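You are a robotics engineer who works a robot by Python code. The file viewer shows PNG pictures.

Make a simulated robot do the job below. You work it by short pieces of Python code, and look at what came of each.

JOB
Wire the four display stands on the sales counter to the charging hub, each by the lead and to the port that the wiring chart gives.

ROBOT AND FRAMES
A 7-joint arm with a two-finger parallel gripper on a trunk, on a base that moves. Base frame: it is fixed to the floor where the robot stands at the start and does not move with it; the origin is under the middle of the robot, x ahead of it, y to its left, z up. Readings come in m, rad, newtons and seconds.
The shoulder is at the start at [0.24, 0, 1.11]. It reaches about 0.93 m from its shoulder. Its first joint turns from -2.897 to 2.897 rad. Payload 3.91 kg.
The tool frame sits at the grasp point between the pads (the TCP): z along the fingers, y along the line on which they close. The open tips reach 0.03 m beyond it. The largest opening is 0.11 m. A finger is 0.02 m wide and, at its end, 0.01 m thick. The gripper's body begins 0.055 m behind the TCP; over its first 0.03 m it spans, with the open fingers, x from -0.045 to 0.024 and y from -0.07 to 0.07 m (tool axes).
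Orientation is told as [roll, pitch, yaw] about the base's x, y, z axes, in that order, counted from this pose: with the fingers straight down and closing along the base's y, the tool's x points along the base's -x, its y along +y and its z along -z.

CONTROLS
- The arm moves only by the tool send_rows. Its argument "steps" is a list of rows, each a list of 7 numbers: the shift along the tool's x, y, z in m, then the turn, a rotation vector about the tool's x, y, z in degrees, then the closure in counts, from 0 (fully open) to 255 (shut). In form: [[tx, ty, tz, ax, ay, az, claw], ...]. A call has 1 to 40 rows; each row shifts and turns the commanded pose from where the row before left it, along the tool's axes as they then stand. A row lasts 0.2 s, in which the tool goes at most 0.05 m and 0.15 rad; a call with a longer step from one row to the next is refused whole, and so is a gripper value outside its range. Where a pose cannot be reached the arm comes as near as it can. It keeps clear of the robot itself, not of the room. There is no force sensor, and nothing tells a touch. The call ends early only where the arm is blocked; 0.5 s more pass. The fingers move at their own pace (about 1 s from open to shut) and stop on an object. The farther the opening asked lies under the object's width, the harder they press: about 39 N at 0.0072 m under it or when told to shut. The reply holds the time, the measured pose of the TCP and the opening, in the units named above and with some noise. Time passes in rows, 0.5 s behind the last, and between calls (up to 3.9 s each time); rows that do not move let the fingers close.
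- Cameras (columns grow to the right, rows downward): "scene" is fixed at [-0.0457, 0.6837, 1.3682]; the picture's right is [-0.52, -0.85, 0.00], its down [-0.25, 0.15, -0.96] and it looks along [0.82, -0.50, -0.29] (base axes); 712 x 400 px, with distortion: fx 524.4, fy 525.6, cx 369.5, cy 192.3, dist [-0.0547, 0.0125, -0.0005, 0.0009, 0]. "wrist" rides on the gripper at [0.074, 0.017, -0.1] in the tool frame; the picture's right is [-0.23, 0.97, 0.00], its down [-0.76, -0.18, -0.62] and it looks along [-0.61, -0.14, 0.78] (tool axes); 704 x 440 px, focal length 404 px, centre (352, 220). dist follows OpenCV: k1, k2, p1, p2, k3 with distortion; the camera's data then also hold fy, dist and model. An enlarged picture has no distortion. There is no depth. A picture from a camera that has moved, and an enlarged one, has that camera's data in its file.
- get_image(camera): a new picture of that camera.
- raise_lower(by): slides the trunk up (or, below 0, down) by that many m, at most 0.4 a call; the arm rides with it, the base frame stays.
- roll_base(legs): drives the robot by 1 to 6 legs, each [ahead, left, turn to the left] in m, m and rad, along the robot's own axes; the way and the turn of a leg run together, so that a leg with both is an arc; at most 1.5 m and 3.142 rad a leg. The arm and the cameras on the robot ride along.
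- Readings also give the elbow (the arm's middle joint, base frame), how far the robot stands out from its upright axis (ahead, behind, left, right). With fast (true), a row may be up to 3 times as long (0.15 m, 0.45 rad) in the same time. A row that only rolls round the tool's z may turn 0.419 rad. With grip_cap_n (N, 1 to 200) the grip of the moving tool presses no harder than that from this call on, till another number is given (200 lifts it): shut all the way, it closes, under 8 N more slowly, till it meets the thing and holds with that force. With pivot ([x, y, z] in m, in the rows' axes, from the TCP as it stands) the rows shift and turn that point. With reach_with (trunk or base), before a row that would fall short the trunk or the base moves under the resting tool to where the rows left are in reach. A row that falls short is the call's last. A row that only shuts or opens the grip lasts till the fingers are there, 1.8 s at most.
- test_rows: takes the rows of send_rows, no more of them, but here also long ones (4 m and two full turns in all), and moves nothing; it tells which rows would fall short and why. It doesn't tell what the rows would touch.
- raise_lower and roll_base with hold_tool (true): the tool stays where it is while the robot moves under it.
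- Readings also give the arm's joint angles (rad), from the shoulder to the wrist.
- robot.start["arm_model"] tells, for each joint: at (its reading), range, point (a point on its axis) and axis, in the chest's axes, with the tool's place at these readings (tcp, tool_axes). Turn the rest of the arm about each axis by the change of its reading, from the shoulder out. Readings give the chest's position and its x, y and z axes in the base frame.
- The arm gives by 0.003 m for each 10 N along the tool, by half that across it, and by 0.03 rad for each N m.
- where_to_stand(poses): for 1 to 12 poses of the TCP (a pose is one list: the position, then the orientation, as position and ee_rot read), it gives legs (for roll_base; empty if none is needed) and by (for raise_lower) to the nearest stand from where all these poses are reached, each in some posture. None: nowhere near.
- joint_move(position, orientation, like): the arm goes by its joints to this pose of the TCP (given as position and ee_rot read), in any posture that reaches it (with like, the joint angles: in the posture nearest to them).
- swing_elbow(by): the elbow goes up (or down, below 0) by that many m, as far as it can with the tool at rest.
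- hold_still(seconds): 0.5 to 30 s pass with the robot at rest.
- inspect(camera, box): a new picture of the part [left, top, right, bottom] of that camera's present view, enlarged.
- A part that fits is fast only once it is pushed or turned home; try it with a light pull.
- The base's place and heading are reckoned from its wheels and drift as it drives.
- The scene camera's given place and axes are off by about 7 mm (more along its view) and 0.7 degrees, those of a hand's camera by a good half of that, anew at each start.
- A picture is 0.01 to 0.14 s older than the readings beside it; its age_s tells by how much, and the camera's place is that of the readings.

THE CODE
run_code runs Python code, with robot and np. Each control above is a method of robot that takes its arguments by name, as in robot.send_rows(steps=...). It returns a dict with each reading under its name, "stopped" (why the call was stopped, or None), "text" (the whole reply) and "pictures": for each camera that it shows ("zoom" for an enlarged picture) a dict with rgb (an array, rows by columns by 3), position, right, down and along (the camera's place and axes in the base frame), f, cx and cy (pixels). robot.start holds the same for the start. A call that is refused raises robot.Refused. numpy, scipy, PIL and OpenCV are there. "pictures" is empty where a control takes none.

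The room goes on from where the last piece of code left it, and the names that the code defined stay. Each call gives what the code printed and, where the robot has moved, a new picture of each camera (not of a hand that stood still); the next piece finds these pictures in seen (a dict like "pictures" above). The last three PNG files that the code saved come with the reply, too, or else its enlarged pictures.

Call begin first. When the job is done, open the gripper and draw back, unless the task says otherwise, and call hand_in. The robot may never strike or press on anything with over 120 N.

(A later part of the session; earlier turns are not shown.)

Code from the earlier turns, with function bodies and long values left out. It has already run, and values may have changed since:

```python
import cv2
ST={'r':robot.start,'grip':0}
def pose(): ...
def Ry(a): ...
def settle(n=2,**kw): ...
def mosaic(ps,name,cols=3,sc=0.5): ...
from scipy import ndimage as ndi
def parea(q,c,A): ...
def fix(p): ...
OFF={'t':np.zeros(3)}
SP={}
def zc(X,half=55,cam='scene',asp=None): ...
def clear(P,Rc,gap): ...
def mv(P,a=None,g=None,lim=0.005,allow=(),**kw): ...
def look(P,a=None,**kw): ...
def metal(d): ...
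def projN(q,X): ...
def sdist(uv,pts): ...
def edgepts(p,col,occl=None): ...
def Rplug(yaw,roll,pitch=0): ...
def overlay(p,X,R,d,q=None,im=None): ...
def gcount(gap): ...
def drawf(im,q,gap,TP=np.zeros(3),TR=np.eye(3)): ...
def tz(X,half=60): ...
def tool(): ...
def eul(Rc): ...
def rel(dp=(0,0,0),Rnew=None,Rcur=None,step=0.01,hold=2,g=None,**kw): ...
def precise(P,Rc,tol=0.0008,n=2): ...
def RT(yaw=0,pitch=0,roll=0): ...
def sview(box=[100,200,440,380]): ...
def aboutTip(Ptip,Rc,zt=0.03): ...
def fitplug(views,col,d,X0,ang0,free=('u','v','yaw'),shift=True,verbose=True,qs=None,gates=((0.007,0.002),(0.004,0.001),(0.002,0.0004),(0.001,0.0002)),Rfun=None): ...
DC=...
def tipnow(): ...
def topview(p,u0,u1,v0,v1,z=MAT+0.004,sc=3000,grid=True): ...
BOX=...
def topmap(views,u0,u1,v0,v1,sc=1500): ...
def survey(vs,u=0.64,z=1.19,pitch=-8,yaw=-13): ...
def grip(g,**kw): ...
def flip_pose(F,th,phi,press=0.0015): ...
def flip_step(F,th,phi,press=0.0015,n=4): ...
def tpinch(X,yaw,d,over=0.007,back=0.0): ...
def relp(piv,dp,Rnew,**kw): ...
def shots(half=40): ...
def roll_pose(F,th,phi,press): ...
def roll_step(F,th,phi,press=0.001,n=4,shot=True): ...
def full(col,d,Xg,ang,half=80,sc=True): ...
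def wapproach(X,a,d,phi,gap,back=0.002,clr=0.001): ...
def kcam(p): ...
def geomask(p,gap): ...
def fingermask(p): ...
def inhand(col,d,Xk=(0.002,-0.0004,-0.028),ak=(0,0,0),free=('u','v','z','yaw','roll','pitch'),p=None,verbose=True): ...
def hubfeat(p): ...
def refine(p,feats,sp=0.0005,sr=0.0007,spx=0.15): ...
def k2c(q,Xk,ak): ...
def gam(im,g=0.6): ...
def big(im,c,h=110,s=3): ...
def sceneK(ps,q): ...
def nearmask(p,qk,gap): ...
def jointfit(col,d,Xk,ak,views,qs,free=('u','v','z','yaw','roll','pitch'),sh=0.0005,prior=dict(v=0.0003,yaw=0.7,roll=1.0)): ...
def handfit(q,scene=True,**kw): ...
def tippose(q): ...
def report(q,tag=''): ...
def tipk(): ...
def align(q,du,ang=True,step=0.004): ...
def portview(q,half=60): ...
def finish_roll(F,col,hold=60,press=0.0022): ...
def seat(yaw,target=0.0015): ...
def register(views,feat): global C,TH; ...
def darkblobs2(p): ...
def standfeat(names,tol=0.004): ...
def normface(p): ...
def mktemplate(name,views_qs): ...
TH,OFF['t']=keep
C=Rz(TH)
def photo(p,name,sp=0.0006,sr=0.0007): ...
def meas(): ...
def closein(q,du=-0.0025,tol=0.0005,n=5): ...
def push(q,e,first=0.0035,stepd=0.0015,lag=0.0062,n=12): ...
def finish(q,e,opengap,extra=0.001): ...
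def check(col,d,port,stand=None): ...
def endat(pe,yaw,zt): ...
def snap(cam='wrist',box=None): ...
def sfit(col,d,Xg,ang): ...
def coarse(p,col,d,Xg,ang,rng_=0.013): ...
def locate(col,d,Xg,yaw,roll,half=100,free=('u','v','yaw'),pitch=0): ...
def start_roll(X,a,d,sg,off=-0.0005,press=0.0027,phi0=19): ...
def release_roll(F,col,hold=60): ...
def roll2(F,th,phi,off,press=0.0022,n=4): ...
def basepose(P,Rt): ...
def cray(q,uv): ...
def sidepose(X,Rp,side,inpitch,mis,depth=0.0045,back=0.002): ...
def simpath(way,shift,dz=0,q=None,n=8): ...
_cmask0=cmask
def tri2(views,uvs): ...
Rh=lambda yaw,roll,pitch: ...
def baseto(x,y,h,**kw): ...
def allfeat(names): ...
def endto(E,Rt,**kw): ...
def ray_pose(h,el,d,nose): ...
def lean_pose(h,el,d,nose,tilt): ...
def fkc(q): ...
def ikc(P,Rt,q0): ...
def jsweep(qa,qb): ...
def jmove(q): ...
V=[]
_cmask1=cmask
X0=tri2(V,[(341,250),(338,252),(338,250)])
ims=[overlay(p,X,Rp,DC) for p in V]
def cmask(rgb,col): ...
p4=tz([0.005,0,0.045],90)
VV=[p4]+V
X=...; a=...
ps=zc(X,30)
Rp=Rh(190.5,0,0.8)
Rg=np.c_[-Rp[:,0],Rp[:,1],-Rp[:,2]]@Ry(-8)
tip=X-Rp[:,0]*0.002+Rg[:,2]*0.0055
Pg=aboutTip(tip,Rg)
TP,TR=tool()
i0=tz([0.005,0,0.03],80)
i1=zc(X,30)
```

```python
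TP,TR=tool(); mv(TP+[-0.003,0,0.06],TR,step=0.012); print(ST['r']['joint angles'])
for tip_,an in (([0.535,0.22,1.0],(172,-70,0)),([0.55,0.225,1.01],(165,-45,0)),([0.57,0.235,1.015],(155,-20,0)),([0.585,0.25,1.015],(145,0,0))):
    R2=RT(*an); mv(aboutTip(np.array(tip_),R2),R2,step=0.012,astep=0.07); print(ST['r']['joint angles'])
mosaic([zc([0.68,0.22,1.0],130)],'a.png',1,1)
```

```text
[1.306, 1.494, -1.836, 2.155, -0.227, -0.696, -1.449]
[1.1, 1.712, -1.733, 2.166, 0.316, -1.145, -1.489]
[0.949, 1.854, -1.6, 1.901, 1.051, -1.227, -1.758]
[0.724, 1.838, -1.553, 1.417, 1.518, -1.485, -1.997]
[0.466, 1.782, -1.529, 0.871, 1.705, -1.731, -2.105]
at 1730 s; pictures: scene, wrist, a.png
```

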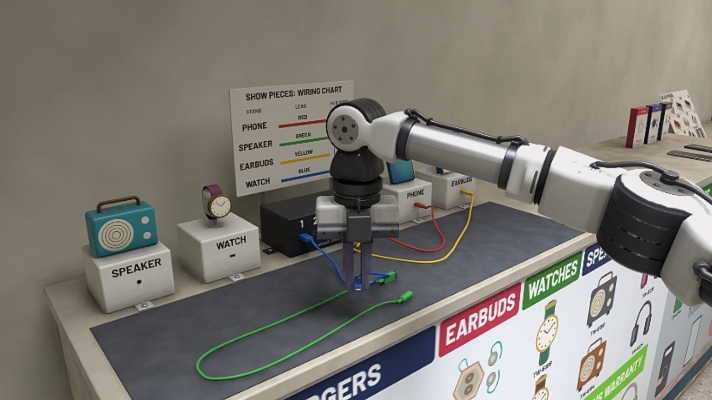

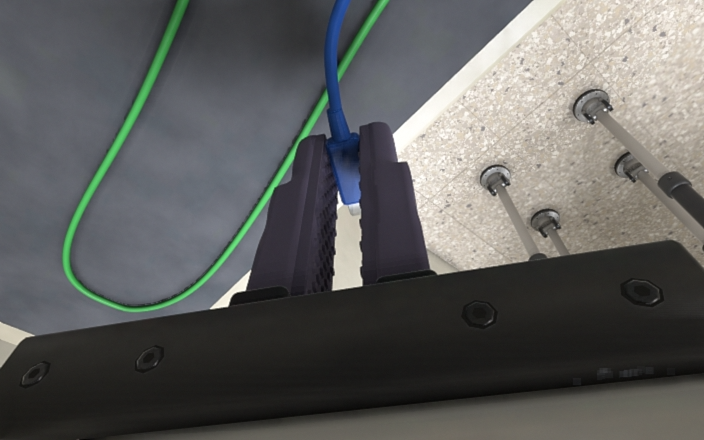

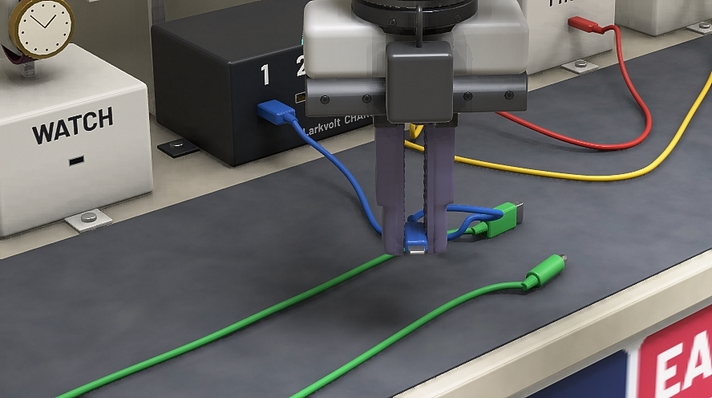

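```python
baseto(-0.15,0.20,0.158,hold_tool=True)
R2=RT(105); mv(aboutTip(np.array([0.63,0.30,1.012]),R2),R2,step=0.012,astep=0.1); i0=zc([0.72,0.26,0.99],110)
baseto(0.017,0.20,0.158,hold_tool=True)
R2=RT(55); mv(aboutTip(np.array([0.70,0.335,1.005]),R2),R2,step=0.012,astep=0.1); i1=zc([0.72,0.26,0.99],110)
R2=RT(0,7); look(aboutTip(np.array([0.775,0.32,0.996]),R2),R2,step=0.012,astep=0.1); print(ST['r']['joint angles'])
H=dict(col='b',d=DC,Xk=np.array([0.003,-0.0004,-0.025]),ak=np.array([0,0,8.]),port=SP['watch'],pw=(0.0047,0.0018),stand='watch')
tool(); ims=handfit(fix(ST['w']),sh=0.003); mosaic(ims+[i0,zc([0.74,0.26,0.99],110)],'a.png',2,1)
```

```text
None [-0.1494, 0.2036, 0.16] [0.911, 1.834, -1.395, 1.859, 1.876, -1.653, -1.543]
None [0.0131, 0.2022, 0.159] [0.913, 1.957, -1.333, 2.231, 2.016, -1.515, -0.476]
[0.7, 1.883, -1.497, 1.845, 1.782, -1.503, 1.159]
inhand [  3.9  -0.7 -25. ] [ 0.4 -0.1 -1.6] shift [-2.9  2.1] n [83, 96] tip [ 23.3  -0.6 -24.4] sd tipz 0.53
at 1747 s; pictures: scene, wrist, a.png
```

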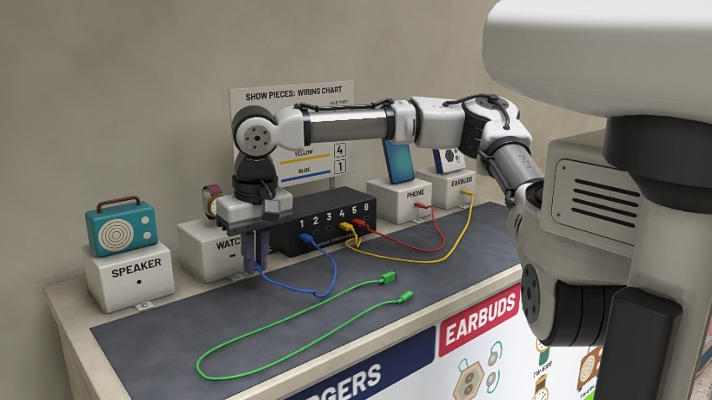

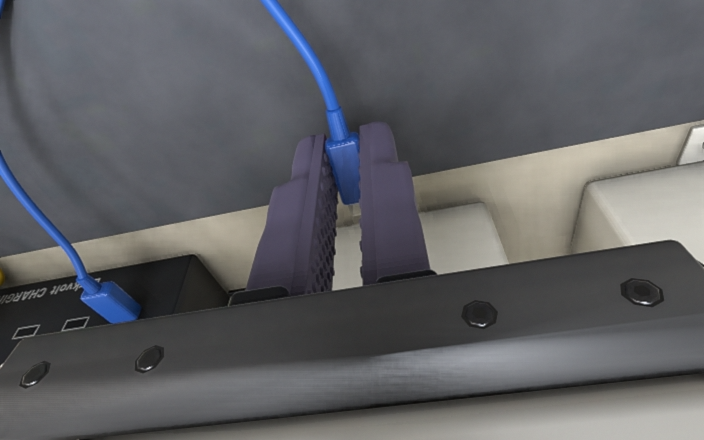

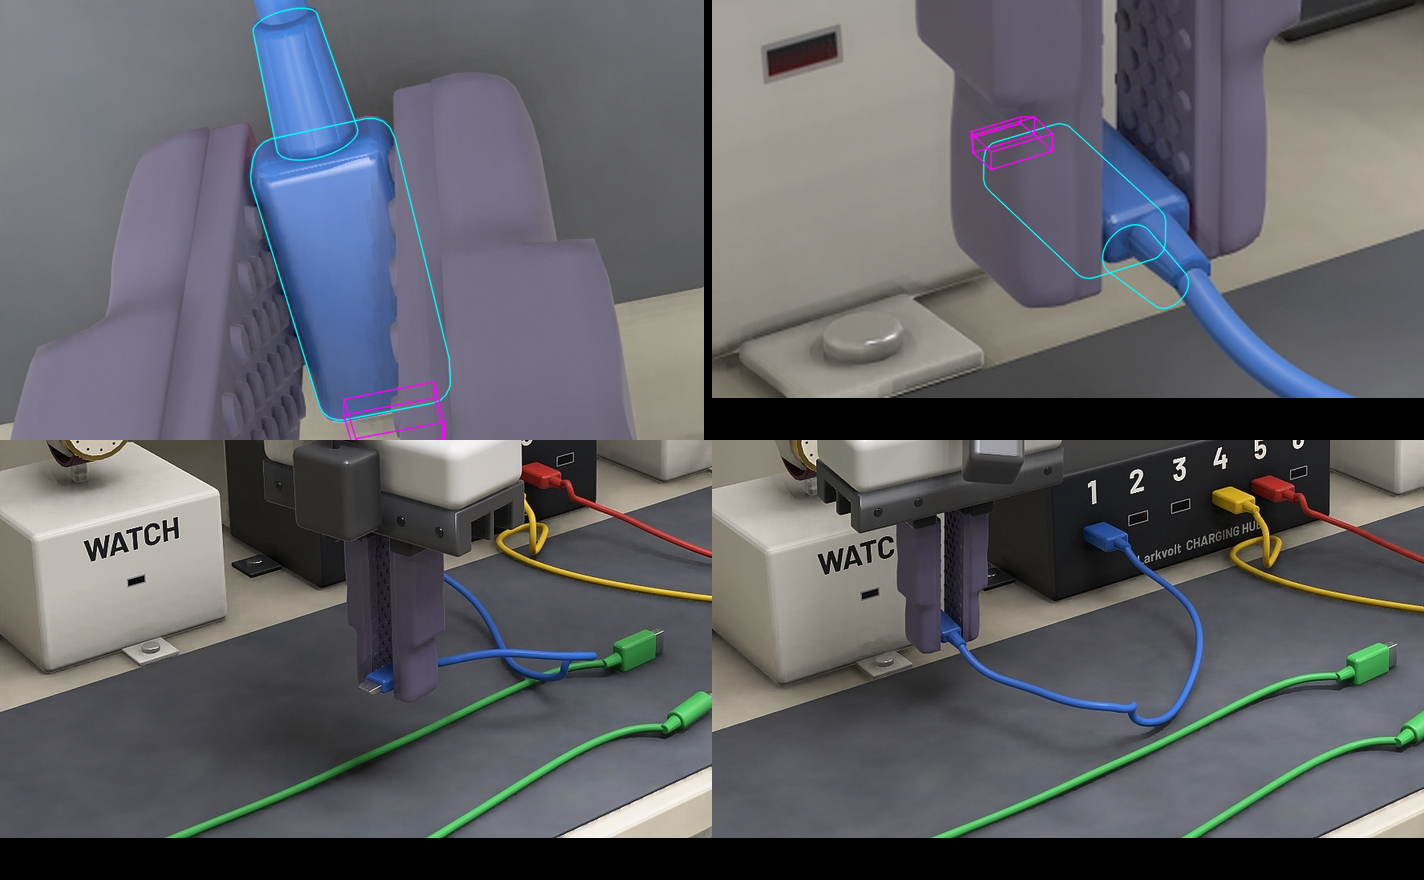

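```python
V=[]
for u,v,z,pt in ((0.80,0.27,1.0,16),(0.805,0.26,1.0,23),(0.79,0.265,1.01,25),(0.80,0.385,1.0,20)):
    R2=RT(0,pt); V.append(look(aboutTip(np.array([u,v,z]),R2),R2,step=0.015))
def allfeat(names,tol=0.005):
    return lambda p: standfeat(names,tol=tol)(p)+hubfeat(p)
print([[f[2] for f in allfeat(['watch','spk'])(p)] for p in V])
mosaic([p['rgb'] for p in V],'a.png',2,1)
for p in V:
    q=fix(p); print([np.round((parea(q,b['c'],b['A'])[0]-SP['watch'])[1:]*1e3,1).tolist() for b in darkblobs2(p)][:12])
```

```text
[['wport', 'w1', 'w2', 'w3', 'w4', 'w5', 'p2', 'd1'], ['wport', 'w1', 'w2', 'w3', 'w4', 'w5', 'p2', 'p3', 'd1', 'd2', 'd3', 'd4'], ['wport', 'w1', 'w2', 'w3', 'w4', 'w5', 'p2', 'd1'], ['wport', 'w4', 'w5', 's1', 's4', 's5', 's6', 's7']]
[[97.7, -25.7], [7.0, -53.5], [81.3, -8.1], [73.2, 0.6], [-288.6, -73.3], [4.5, -0.3], [24.6, 24.3], [-271.7, -42.3], [12.7, 23.5], [-210.1, -26.5], [3.1, 25.8], [-6.4, 24.3]]
[[7.5, -51.2], [49.8, -38.5], [92.1, -23.0], [30.4, -38.1], [75.2, -8.1], [-281.7, -66.7], [4.4, -0.8], [24.6, 23.9], [-271.8, -42.0], [12.5, 23.0], [2.9, 25.3], [-6.7, 23.8]]
[[103.0, -30.9], [7.1, -49.7], [51.7, -37.7], [30.5, -37.5], [-289.4, -69.1], [4.9, -0.3], [-277.3, -43.6], [25.0, 24.3], [13.0, 23.4], [3.4, 25.7], [-6.1, 24.1], [-17.7, 24.2]]
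[[-6.3, -201.4], [171.8, -52.6], [183.3, -38.7], [119.8, -38.3], [14.6, -44.3], [-3.7, -51.8], [165.3, -1.2], [195.8, 19.6], [188.1, 24.5], [177.7, 23.4], [165.6, 22.7], [154.7, 23.4]]
at 1754 s; pictures: scene, wrist, a.png
```

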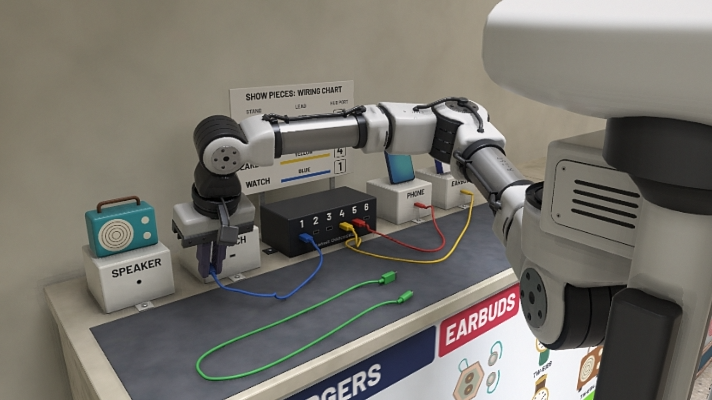

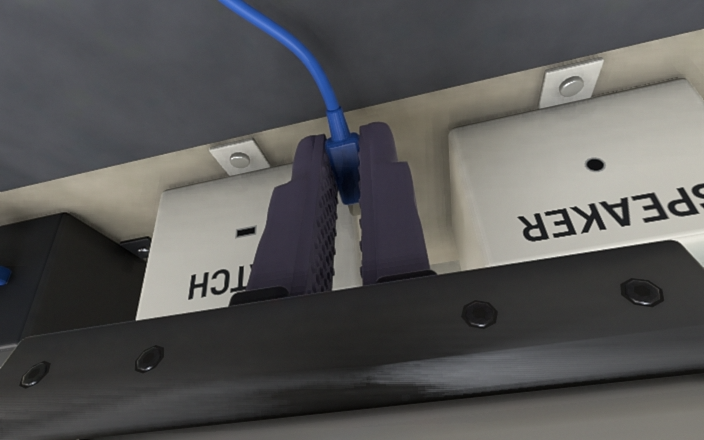

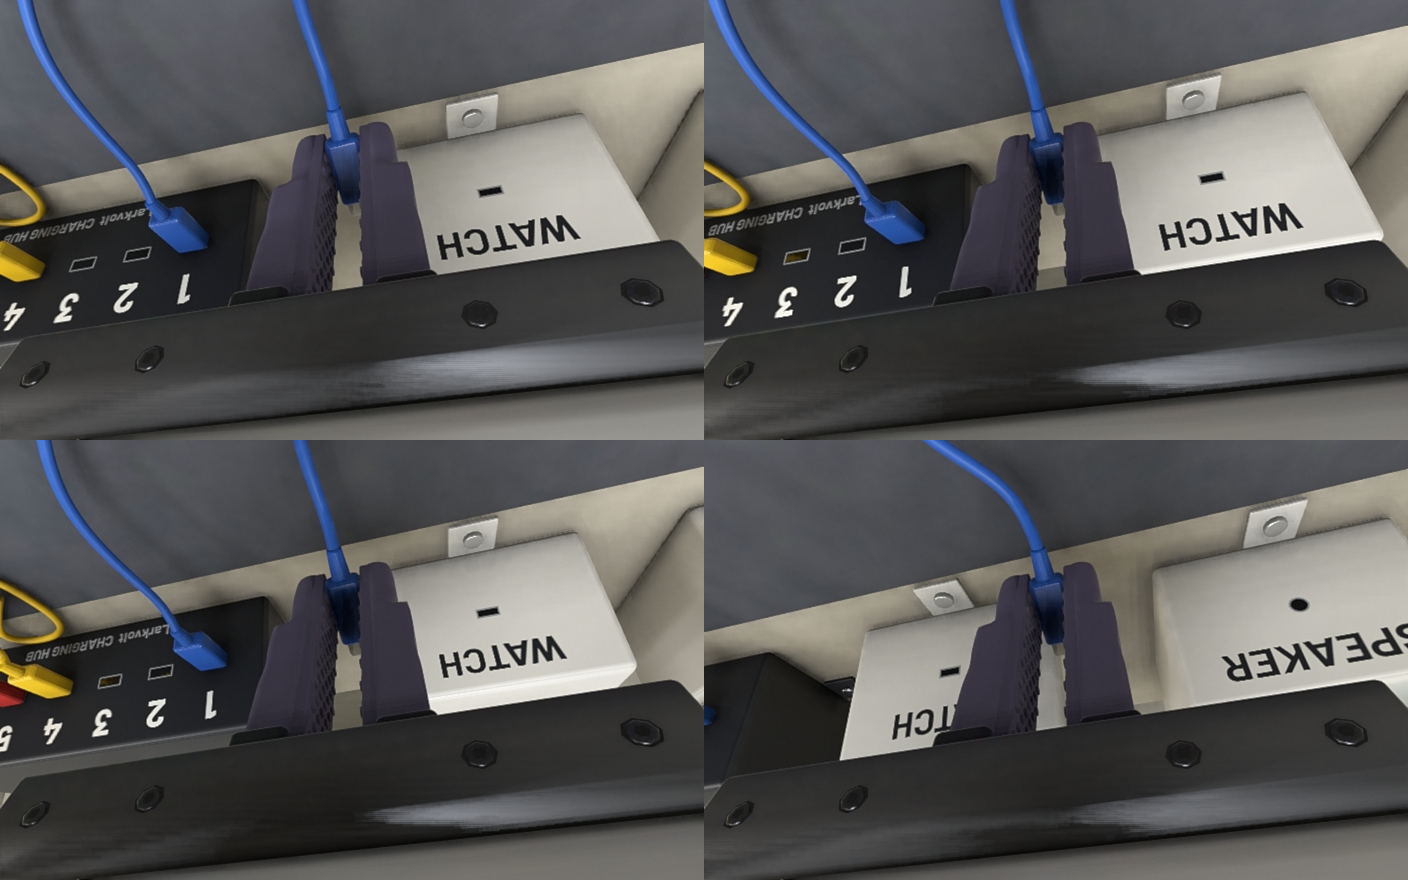

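```python
OFF['t']=OFF['t']+[0,-0.0047,0]
register(V,allfeat(['watch','spk'],0.004)); register(V,allfeat(['watch','spk'],0.003)); print(OFF,TH)
W_=[]
for v in (0.25,0.385):
    R2=RT(0,25); look(aboutTip(np.array([0.80,v,1.075]),R2),R2,step=0.015); W_.append(zc([0.89,0.319,1.075],90,'wrist'))
mosaic(W_,'a.png',2,1)
```

```text
feats [12, 12, 12, 10] shift mm [-0.1  0.5 -0.1] yaw deg -0.48 sd [0.0003 0.0003 0.0002 0.0008]
feats [12, 12, 12, 10] shift mm [ 0.  0. -0.] yaw deg -0.0 sd [0.0003 0.0003 0.0002 0.0008]
{'t': array([-0.0042,  0.0018,  0.0007])} 9.545006588685233
at 1760 s; pictures: scene, wrist, a.png
```

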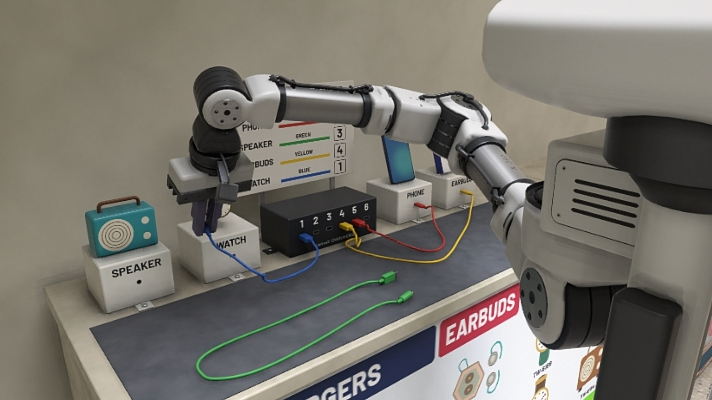

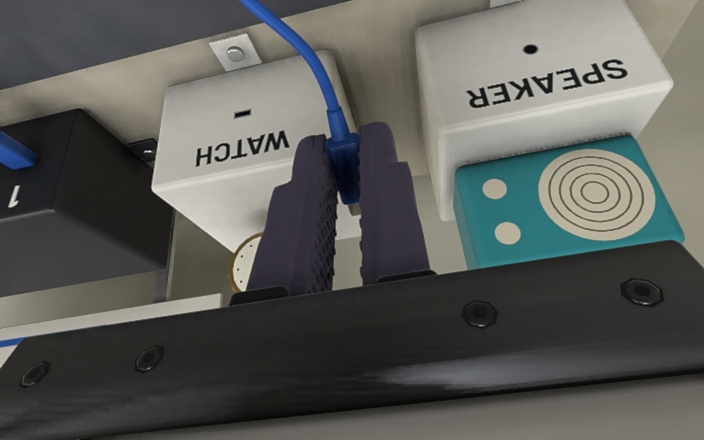

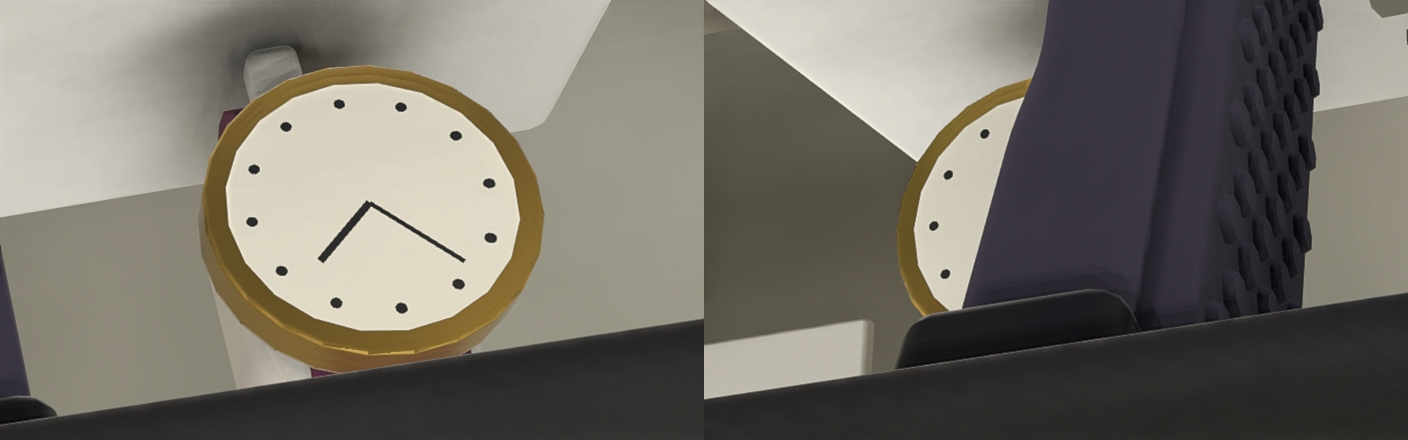

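```python
for a_,b_ in zip([(286,127),(254,169),(252,221),(282,270)],[(281,133),(244,175),(230,226),(241,274)]): print(tri2(W_,[a_,b_]))
R2=RT(0,5); mv(aboutTip(np.array([0.79,0.32,1.0]),R2),R2,step=0.015); R2=RT(0); look(aboutTip(np.array([0.805,0.3188,0.9905]),R2),R2,step=0.01)
q=fix(ST['w']); handfit(q,sh=0.001); report(q); align(q,-0.013); q=meas(); ims=handfit(q); report(q); mosaic(ims+[portview(q)],'a.png',2,1)
```

```text
[0.8806 0.3118 1.0635]
[0.8803 0.3063 1.0691]
[0.8804 0.3043 1.0765]
[0.8802 0.3063 1.0841]
inhand [  3.5  -0.6 -24.3] [ 0.1 -0.1 -1.3] shift [-0.3  1.5] n [83, 72] tip [ 22.9  -0.5 -23.9] sd tipz 0.48
 tip-port mm [-24.11   0.32   1.24] roll/pitch/yaw [ 0.  -1.1  0. ] None gap 0.0107
inhand [  3.7  -0.6 -24.6] [ 0.1 -0.  -1.3] shift [-0.1  0.3] n [82, 70] tip [ 23.1  -0.6 -24.1] sd tipz 0.39
 tip-port mm [-9.84 -0.68  1.73] roll/pitch/yaw [-0.3 -0.1  0.1] dark 152 rms 0.043 dx [1.5 0.6 0.3] gap 0.0107
at 1764 s; pictures: scene, wrist, a.png
```

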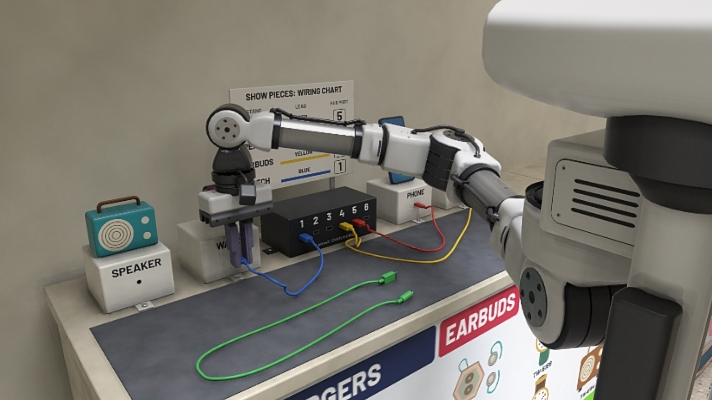

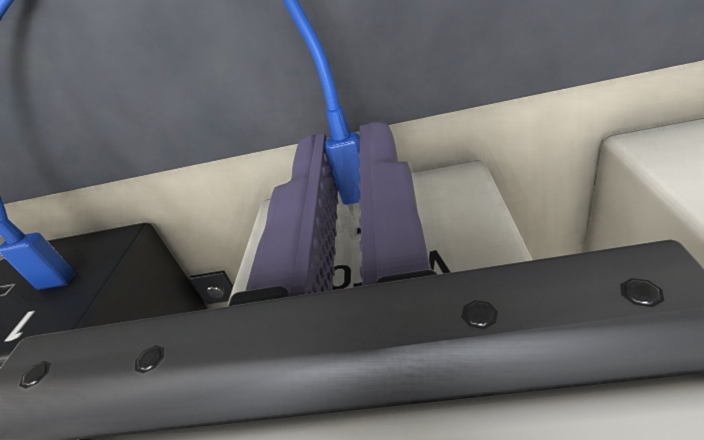

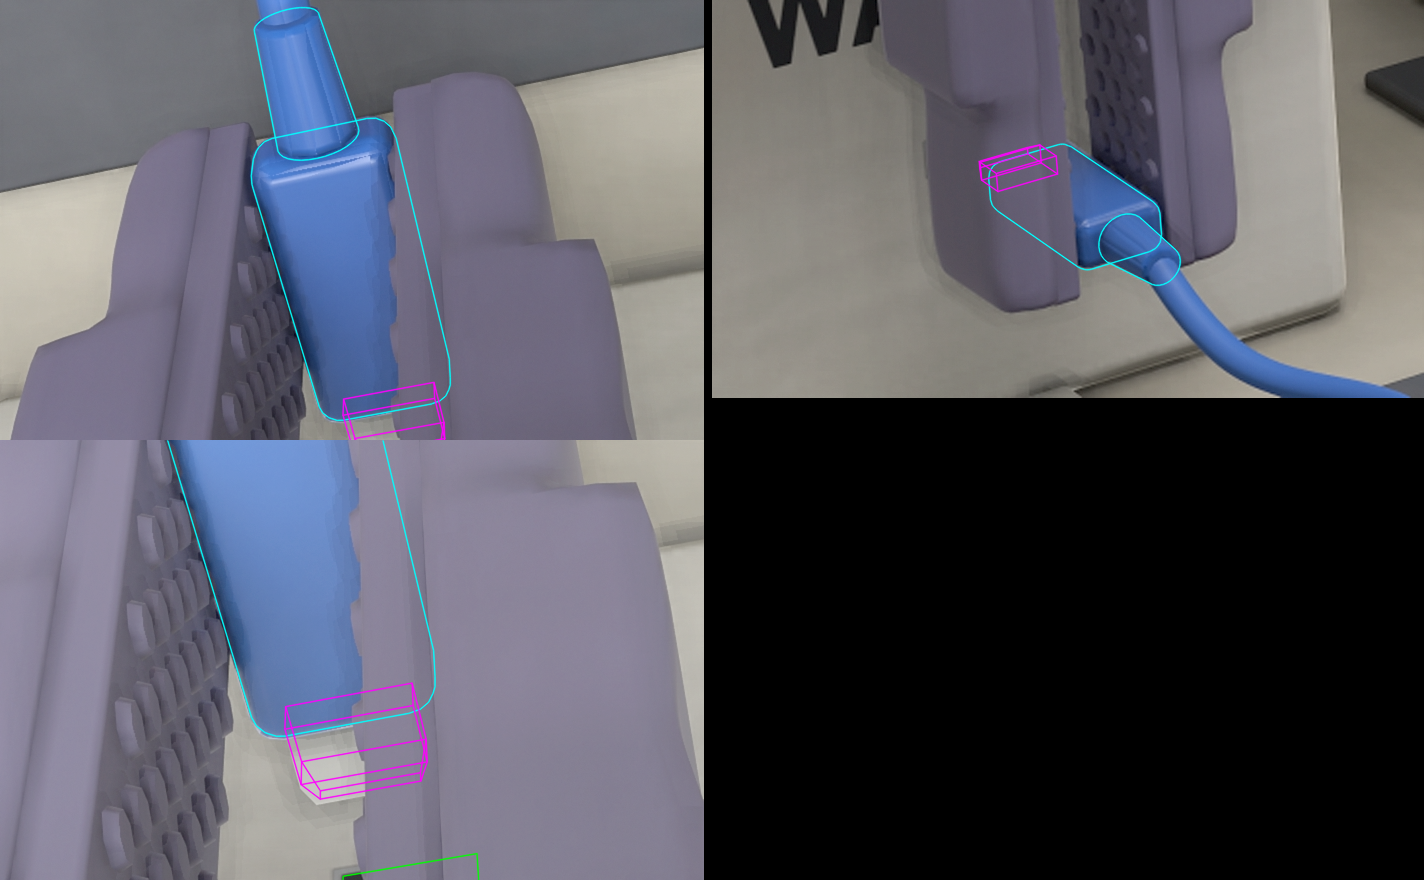

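```python
BOX[:]=[(n_,([0.880]+list(lo[1:]) if n_=='watchitem' else lo),(list(hi[:2])+[1.10] if n_=='watchitem' else hi)) for n_,lo,hi in BOX]
def wclear(q,gap=0.011,du=0):
    G=np.array([[-0.045,0,z_] for z_ in np.linspace(-0.055,-0.1,10)]); Xw=G@q['TR'].T+q['TP']+[du,0,0]; k=Xw[:,2]<1.105
    return round((0.8803-Xw[k,0].max())*1e3,1)
def tilt(piv,deg,**kw):
    Ra=C.T@pose()[1]; return relp(piv,[0,0,0],Ry(-deg)@Ra,astep=0.015,**kw)
def creep(q,du,n=5,tol=0.0004):
    for i in range(n):
        t,R=tippose(q); d=H['port']+[du,0,0]-t
        if i>0: d[1:]*=0.7
        rel(d,step=0.001); q=meas(); e,_=report(q)
        if np.abs(e[1:]).max()<tol and abs(e[0]-du)<0.001: break
    return q,e
q=meas(); align(q,-0.008); q=meas(); handfit(q); tilt(tipk(),2.5); q=meas(); report(q)
q,e=creep(q,-0.0025); print('watch clearance',wclear(q))
mosaic([portview(q),zc(SP['watch']+[0,0,0.05],60)],'a.png',2,1)
```

```text
inhand [  3.8  -0.6 -24.8] [ 0.1 -0.1 -1.6] shift [-0.1  0.3] n [83, 68] tip [ 23.2  -0.6 -24.2] sd tipz 0.39
 tip-port mm [-7.35 -0.03  0.33] roll/pitch/yaw [ 0.1 -2.7 -0.2] dark 134 rms 0.039 dx [ 1.  -0.9  0.5] gap 0.0107
 tip-port mm [-2.27  1.91 -0.04] roll/pitch/yaw [ 0.1 -2.6 -0.1] dark 99 rms 0.043 dx [ 0.2 -0.7 -0.2] gap 0.0107
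 tip-port mm [-1.66 -0.63 -1.16] roll/pitch/yaw [ 0.1 -2.6 -0.2] dark 246 rms 0.056 dx [ 0.  -0.5 -0.2] gap 0.0107
 tip-port mm [-2.47  0.18 -0.11] roll/pitch/yaw [ 0.1 -2.6 -0.2] dark 172 rms 0.049 dx [ 0.7  0.  -0.2] gap 0.0107
watch clearance 12.6
at 1770 s; pictures: scene, wrist, a.png
```

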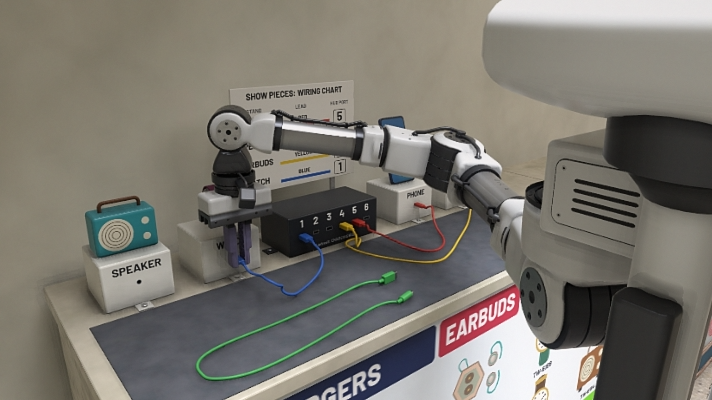

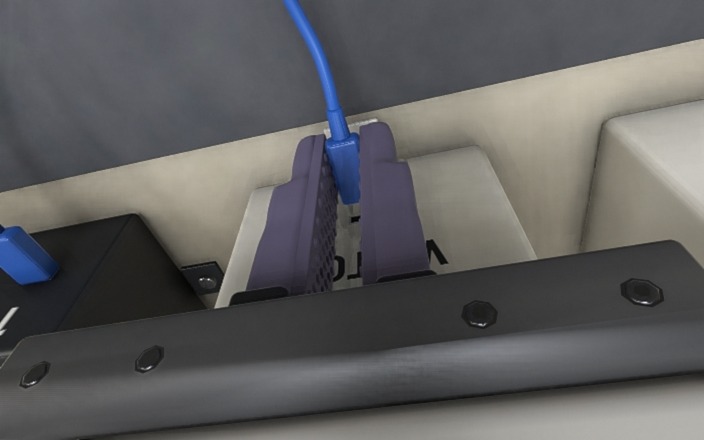

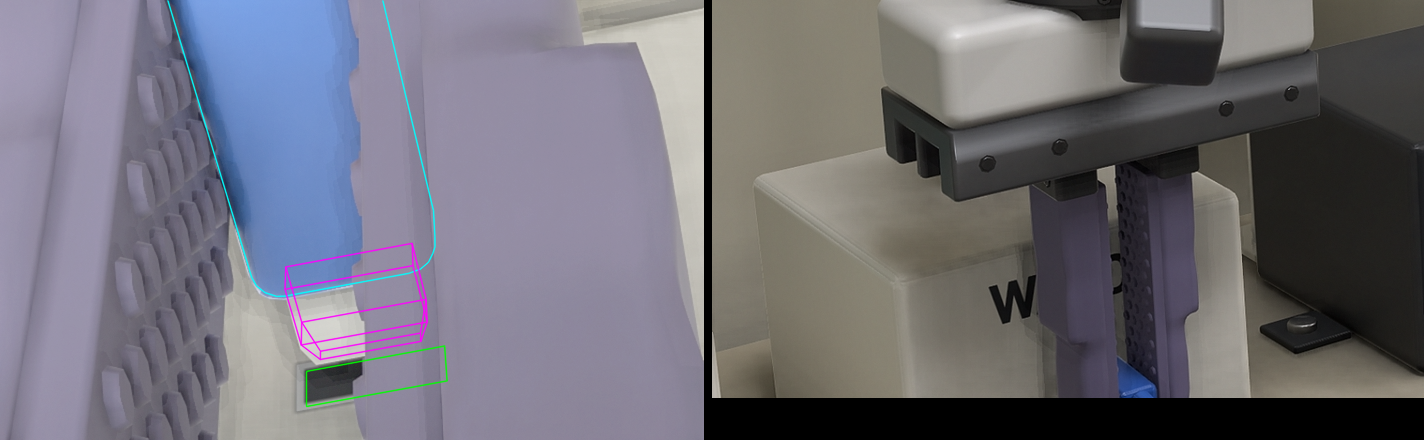

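```python
H['cmd']=e[0]
for s_ in (0.0035,0.0013,0.001):
    rel([s_,0,0],step=0.001); H['cmd']+=s_; q=meas(); e,_=report(q,'cmd %.1f'%(H['cmd']*1e3)); print('  watch',wclear(q))
    if H['cmd']-e[0]>0.003 or e[0]>0.0028: break
mosaic([portview(q),zc(SP['watch']+[-0.008,0,0],22)],'a.png',2,1)
```

```text
cmd 1.0 tip-port mm [-1.02 -1.17  0.91] roll/pitch/yaw [ 0.1 -2.7 -0.2] dark 274 rms 0.060 dx [ 0.7 -1.   0.6] gap 0.0107
  watch 11.2
cmd 2.3 tip-port mm [ 0.43 -1.02  0.78] roll/pitch/yaw [ 0.1 -2.6 -0.2] dark 240 rms 0.061 dx [ 0.9 -0.5  0.4] gap 0.0107
  watch 9.7
cmd 3.3 tip-port mm [ 0.85 -0.96  0.84] roll/pitch/yaw [ 0.1 -2.5 -0.2] dark 234 rms 0.064 dx [ 0.3 -0.7  0.3] gap 0.0107
  watch 9.1
at 1773 s; pictures: scene, wrist, a.png
```

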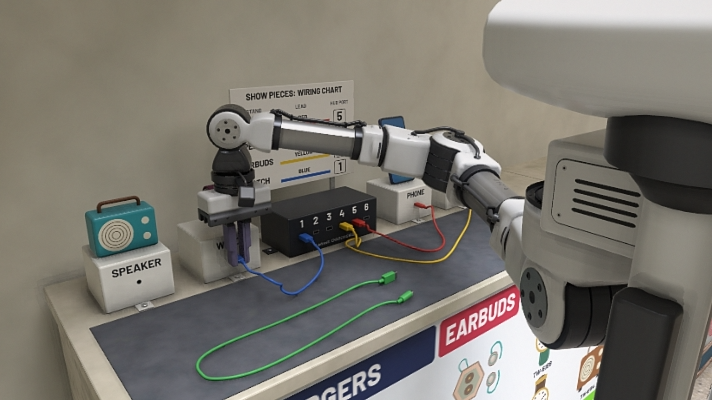

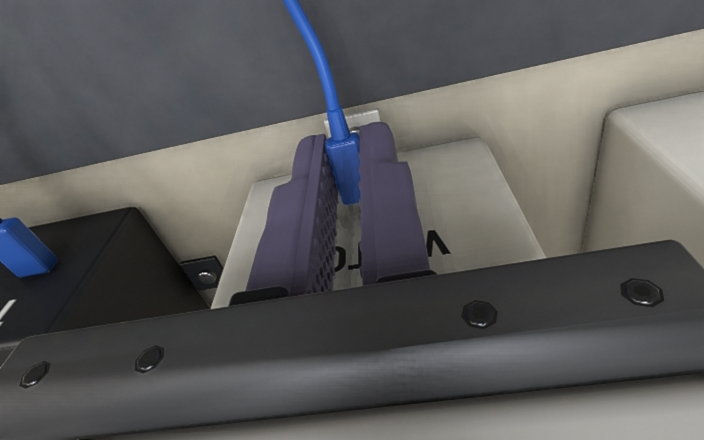

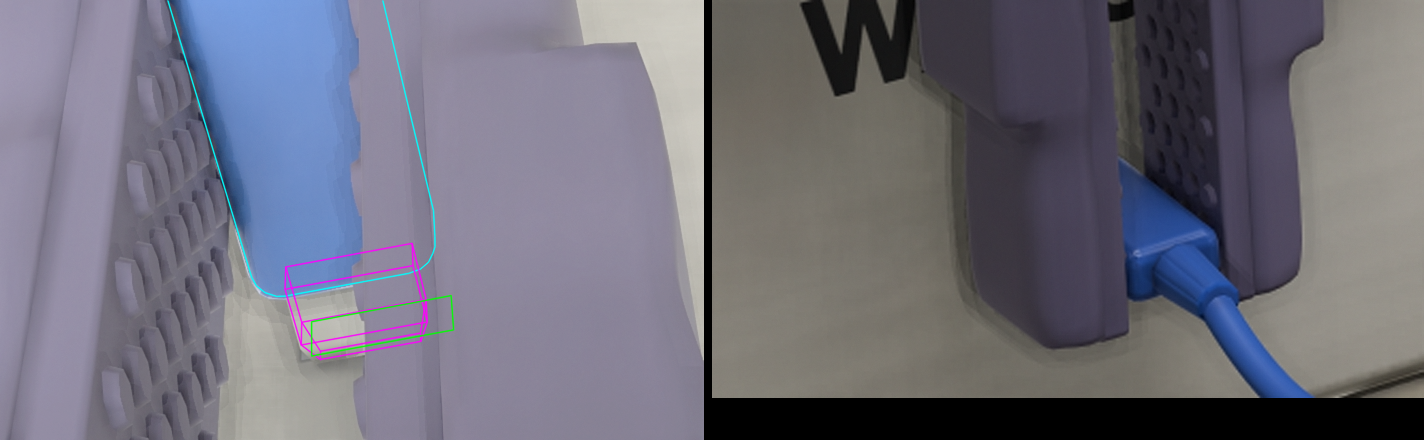

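```python
rel([-0.0022,0.0009,-0.0008],step=0.001); H['cmd']-=0.0022; q=meas(); e,_=report(q,'cmd %.1f'%(H['cmd']*1e3)); ims=[portview(q,40)]
for i in range(3):
    if np.abs(e[1:]).max()<0.00045: break
    rel([0,-e[1]*0.6,-e[2]*0.6],step=0.001); q=meas(); e,_=report(q,'cmd %.1f'%(H['cmd']*1e3))
ims.append(portview(q,40)); mosaic(ims,'a.png',2,1)
```

```text
cmd 1.1 tip-port mm [0.12 0.1  0.88] roll/pitch/yaw [ 0.  -2.6 -0.2] dark 127 rms 0.061 dx [ 0.5 -0.4  0. ] gap 0.0107
cmd 1.1 tip-port mm [ 0.23  1.4  -0.95] roll/pitch/yaw [ 0.1 -2.6 -0.2] dark 153 rms 0.060 dx [ 0.7 -0.1 -0.4] gap 0.0107
cmd 1.1 tip-port mm [ 0.3   0.08 -1.06] roll/pitch/yaw [ 0.1 -2.6 -0.1] dark 139 rms 0.063 dx [ 0.7 -0.5  0.6] gap 0.0107
cmd 1.1 tip-port mm [ 0.16 -0.9  -0.87] roll/pitch/yaw [ 0.1 -2.3 -0. ] dark 237 rms 0.064 dx [ 0.3 -0.6  0.2] gap 0.0107
at 1776 s; pictures: scene, wrist, a.png
```

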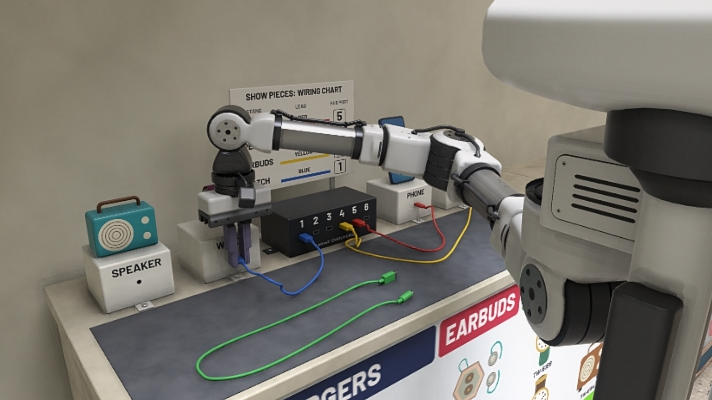

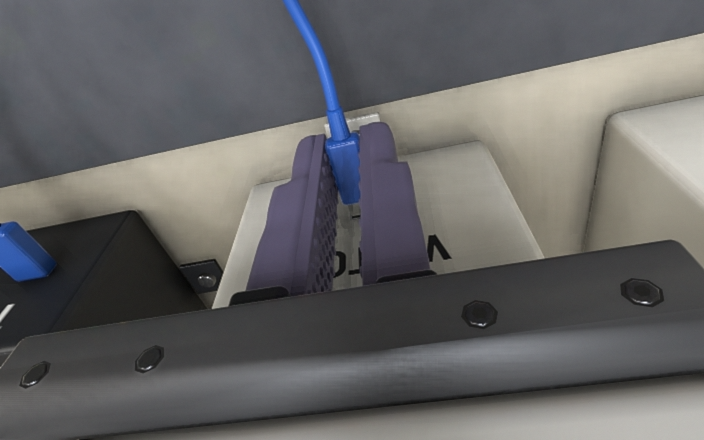

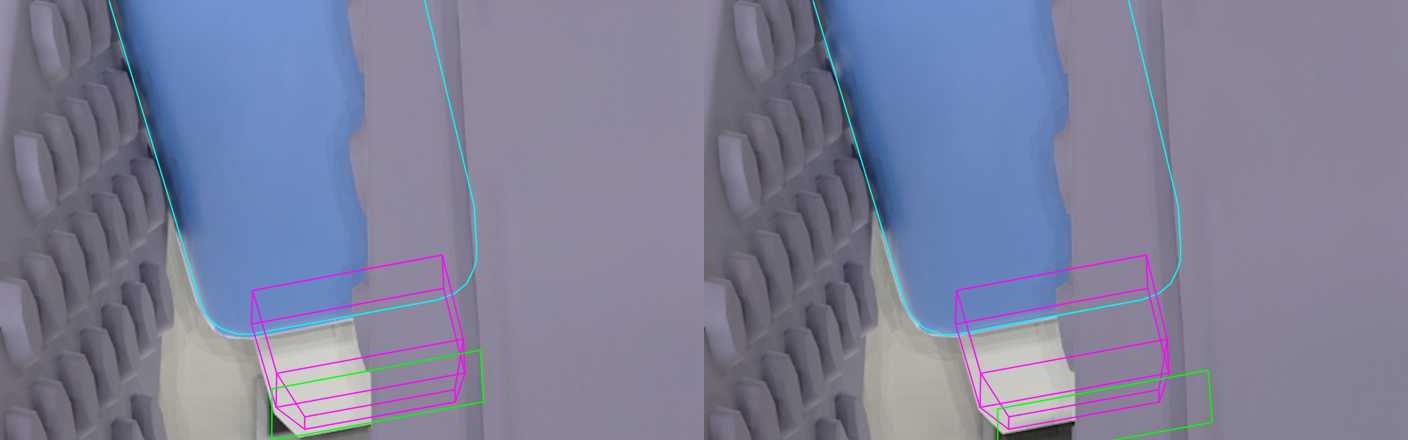

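```python
print(ST['r']['joint angles'],ST['r']['chest position'],ST['r']['trunk travel left (down, up)'])
for s_ in (0.0015,0.001,0.001,0.001):
    rel([s_,-e[1]*0.35,-e[2]*0.35],step=0.001); H['cmd']+=s_; q=meas(); e,_=report(q,'cmd %.1f'%(H['cmd']*1e3)); print('  watch',wclear(q))
    if H['cmd']-e[0]>0.0035 or e[0]>0.0028: break
mosaic([portview(q),zc(SP['watch']+[-0.008,0,0],22)],'a.png',2,1)
```

```text
[0.557, 1.703, -1.424, 1.557, 1.693, -1.709, 1.014] [0.1537, 0.2232, 1.1125] [-0.624, 0.059]
cmd 2.6 tip-port mm [ 1.07 -0.96 -0.81] roll/pitch/yaw [ 0.  -2.3 -0.1] dark 229 rms 0.064 dx [ 0.8 -1.   0.8] gap 0.0107
  watch 8.6
cmd 3.6 tip-port mm [ 1.51 -1.03 -0.92] roll/pitch/yaw [ 0.1 -2.2 -0.1] dark 230 rms 0.062 dx [ 0.7 -0.4  0.8] gap 0.0107
  watch 8.1
cmd 4.6 tip-port mm [ 2.36 -0.7  -1.  ] roll/pitch/yaw [-0.  -2.1 -0.3] dark 198 rms 0.060 dx [0.3 0.1 0.4] gap 0.0107
  watch 7.0
cmd 5.6 tip-port mm [ 2.51 -0.42 -0.48] roll/pitch/yaw [-0.1 -2.  -0.3] dark 117 rms 0.054 dx [ 0.5 -0.6  0.4] gap 0.0107
  watch 6.8
at 1780 s; pictures: scene, wrist, a.png
```

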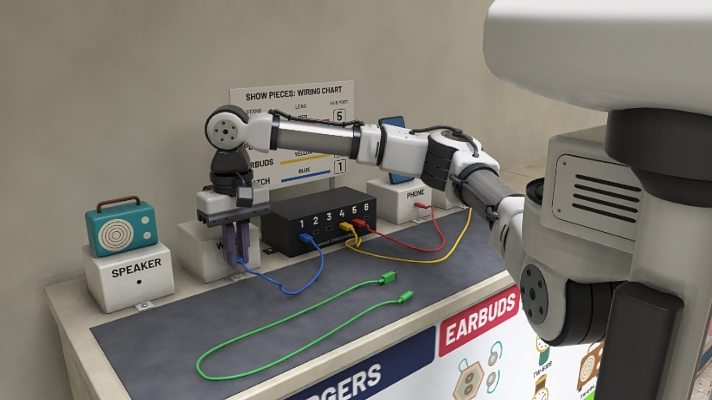

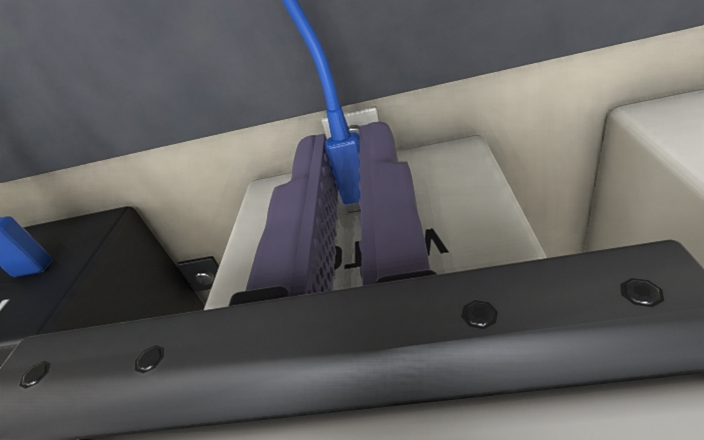

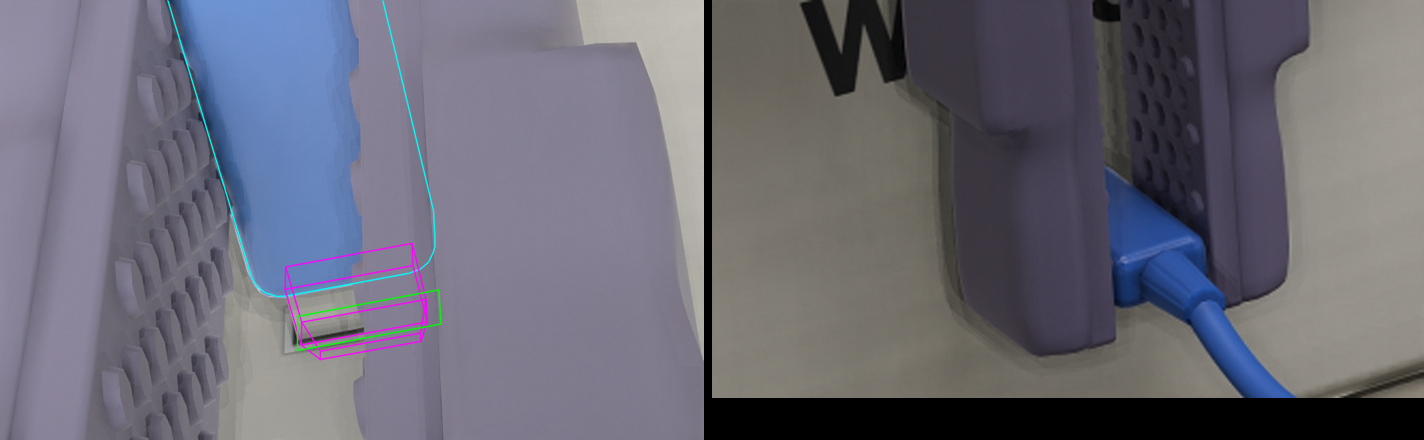

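```python
rel([-0.0022,0,0.0003],step=0.001); q=meas(); report(q,'eased')
grip(255,grip_cap_n=2.5)
piv=np.array([-0.0,0,0.0248]); Ra=C.T@pose()[1]; relp(piv,[0.0003,0,0.0004],Ry(-6)@Ra,astep=0.012)
i0=tz([-0.005,0,0.028],84)
grip(255,grip_cap_n=200)
H['ak']=H['ak']+[0,0,6]; q=meas(); ims=handfit(q); q=meas(); e,_=report(q); print('watch',wclear(q))
mosaic([i0]+ims+[portview(q)],'a.png',2,1)
```

```text
eased tip-port mm [ 2.98 -0.39 -0.89] roll/pitch/yaw [-0.1 -2.2 -0.3] dark 116 rms 0.054 dx [ 1.  -1.1  0.8] gap 0.0107
gap [0.012, 0.012]
gap [0.0109, 0.0109]
inhand [  3.5  -0.6 -26.2] [-0.2 -0.2  7.5] shift [-0.   0.3] n [75, 65] tip [ 22.7  -0.7 -28.8] sd tipz 0.49
 tip-port mm [ 2.96 -0.2  -1.07] roll/pitch/yaw [ 0.3  0.4 -0.6] dark 152 rms 0.051 dx [0.9 0.3 0.2] gap 0.0109
watch 15.9
at 1786 s; pictures: scene, wrist, a.png
```

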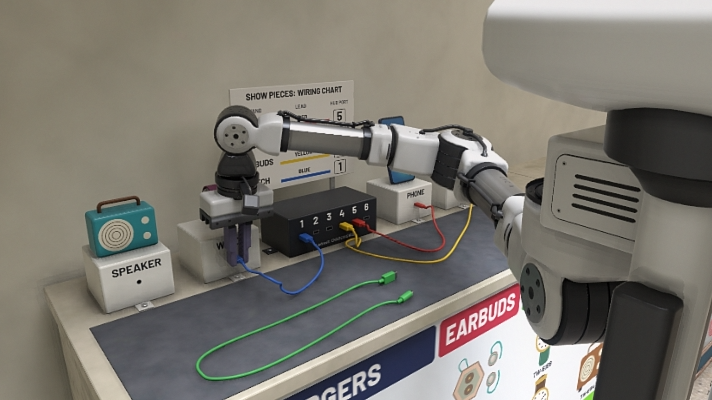

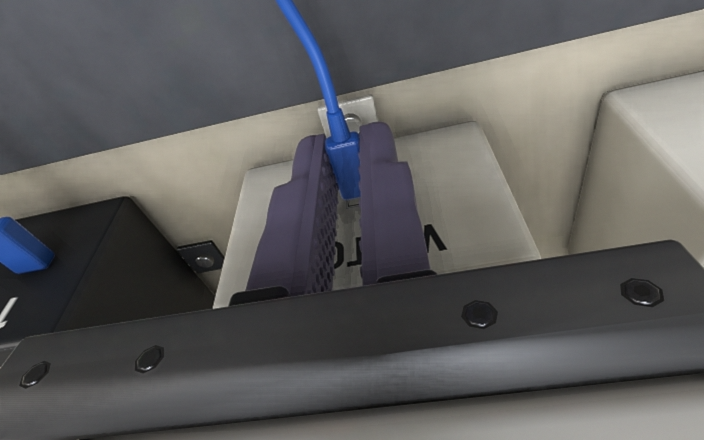

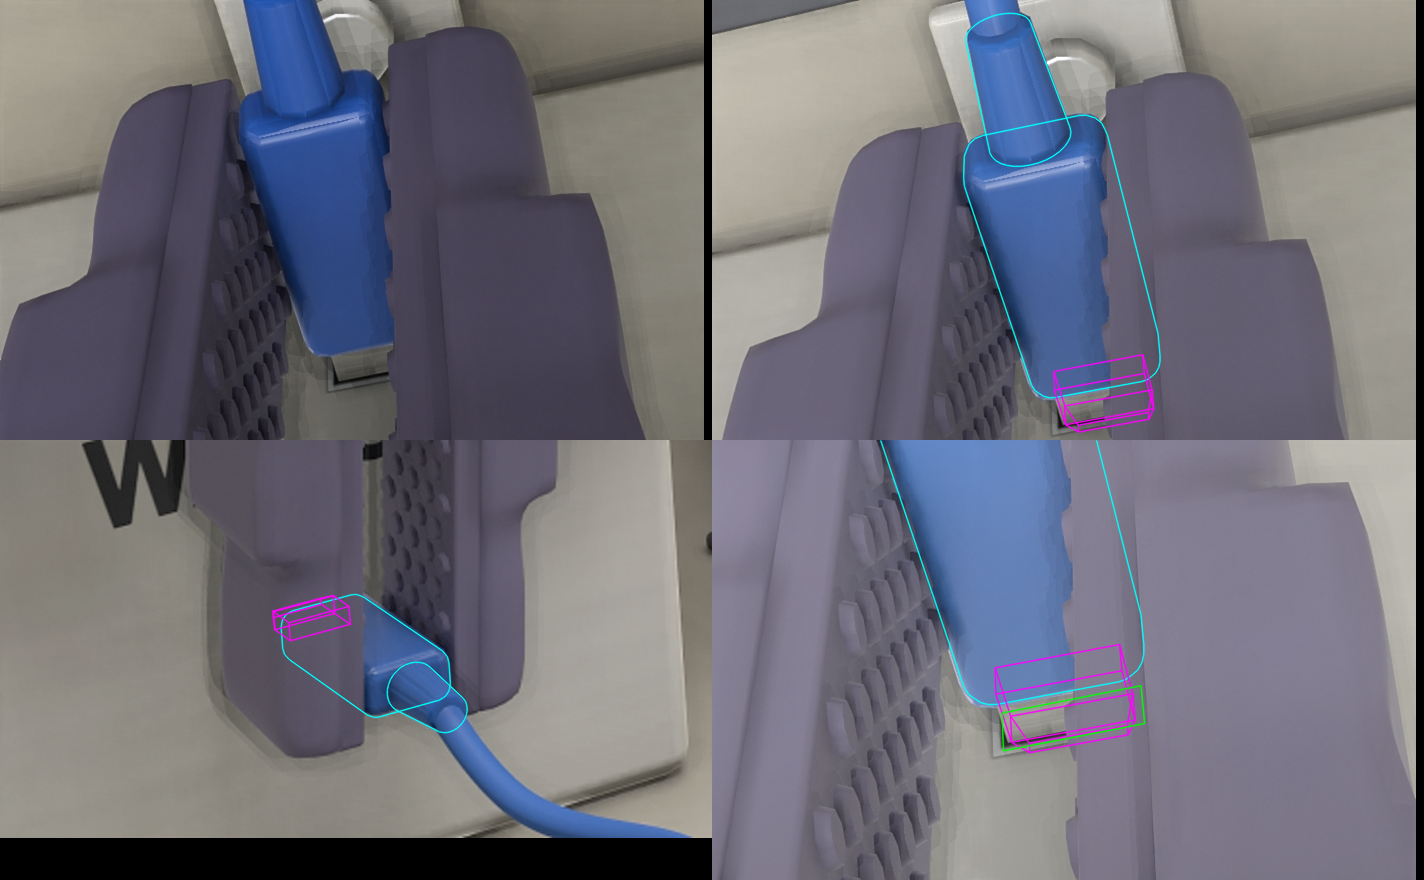

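```python
H['cmd']=e[0]+0.0005
for i in range(9):
    rel([0.0013,0,0.0003 if i==0 else 0],step=0.0007); H['cmd']+=0.0013; q=meas(); e,_=report(q,'cmd %.1f'%(H['cmd']*1e3)); print('  watch',wclear(q))
    if (e[0]>0.006 and H['cmd']-e[0]>0.0045) or H['cmd']-e[0]>0.0075: break
mosaic([portview(q),zc(SP['watch']+[-0.008,0,0],22)],'a.png',2,1)
```

```text
cmd 4.8 tip-port mm [ 2.98 -0.22 -1.11] roll/pitch/yaw [ 0.3  0.5 -0.6] dark 151 rms 0.051 dx [0.9 0.2 0.2] gap 0.0109
  watch 15.7
cmd 6.1 tip-port mm [ 3.34  0.11 -1.17] roll/pitch/yaw [ 0.2  0.9 -0.7] dark 111 rms 0.067 dx [ 0.9 -0.4  0.3] gap 0.0109
  watch 14.8
cmd 7.4 tip-port mm [ 3.49  0.3  -1.05] roll/pitch/yaw [ 0.2  1.2 -0.7] dark 95 rms 0.070 dx [ 0.3 -0.5 -0.6] gap 0.011
  watch 14.2
cmd 8.7 tip-port mm [ 3.54  0.28 -1.07] roll/pitch/yaw [ 0.2  1.3 -0.5] dark 97 rms 0.070 dx [ 0.3 -0.5 -0.6] gap 0.011
  watch 14.0
cmd 10.0 tip-port mm [ 4.25  0.28 -1.21] roll/pitch/yaw [ 0.2  1.3 -0.5] dark 101 rms 0.071 dx [ 1.  -0.4  0.4] gap 0.011
  watch 13.2
cmd 11.3 tip-port mm [ 7.29  0.31 -1.35] roll/pitch/yaw [ 0.1  1.2 -0.6] dark 238 rms 0.057 dx [ 1.2 -0.4 -0.4] gap 0.011
  watch 10.3
cmd 12.6 tip-port mm [ 7.61  0.32 -1.34] roll/pitch/yaw [ 0.2  1.1 -0.6] dark 223 rms 0.055 dx [ 1.2 -0.4 -0.3] gap 0.011
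  watch 10.1
at 1792 s; pictures: scene, wrist, a.png
```

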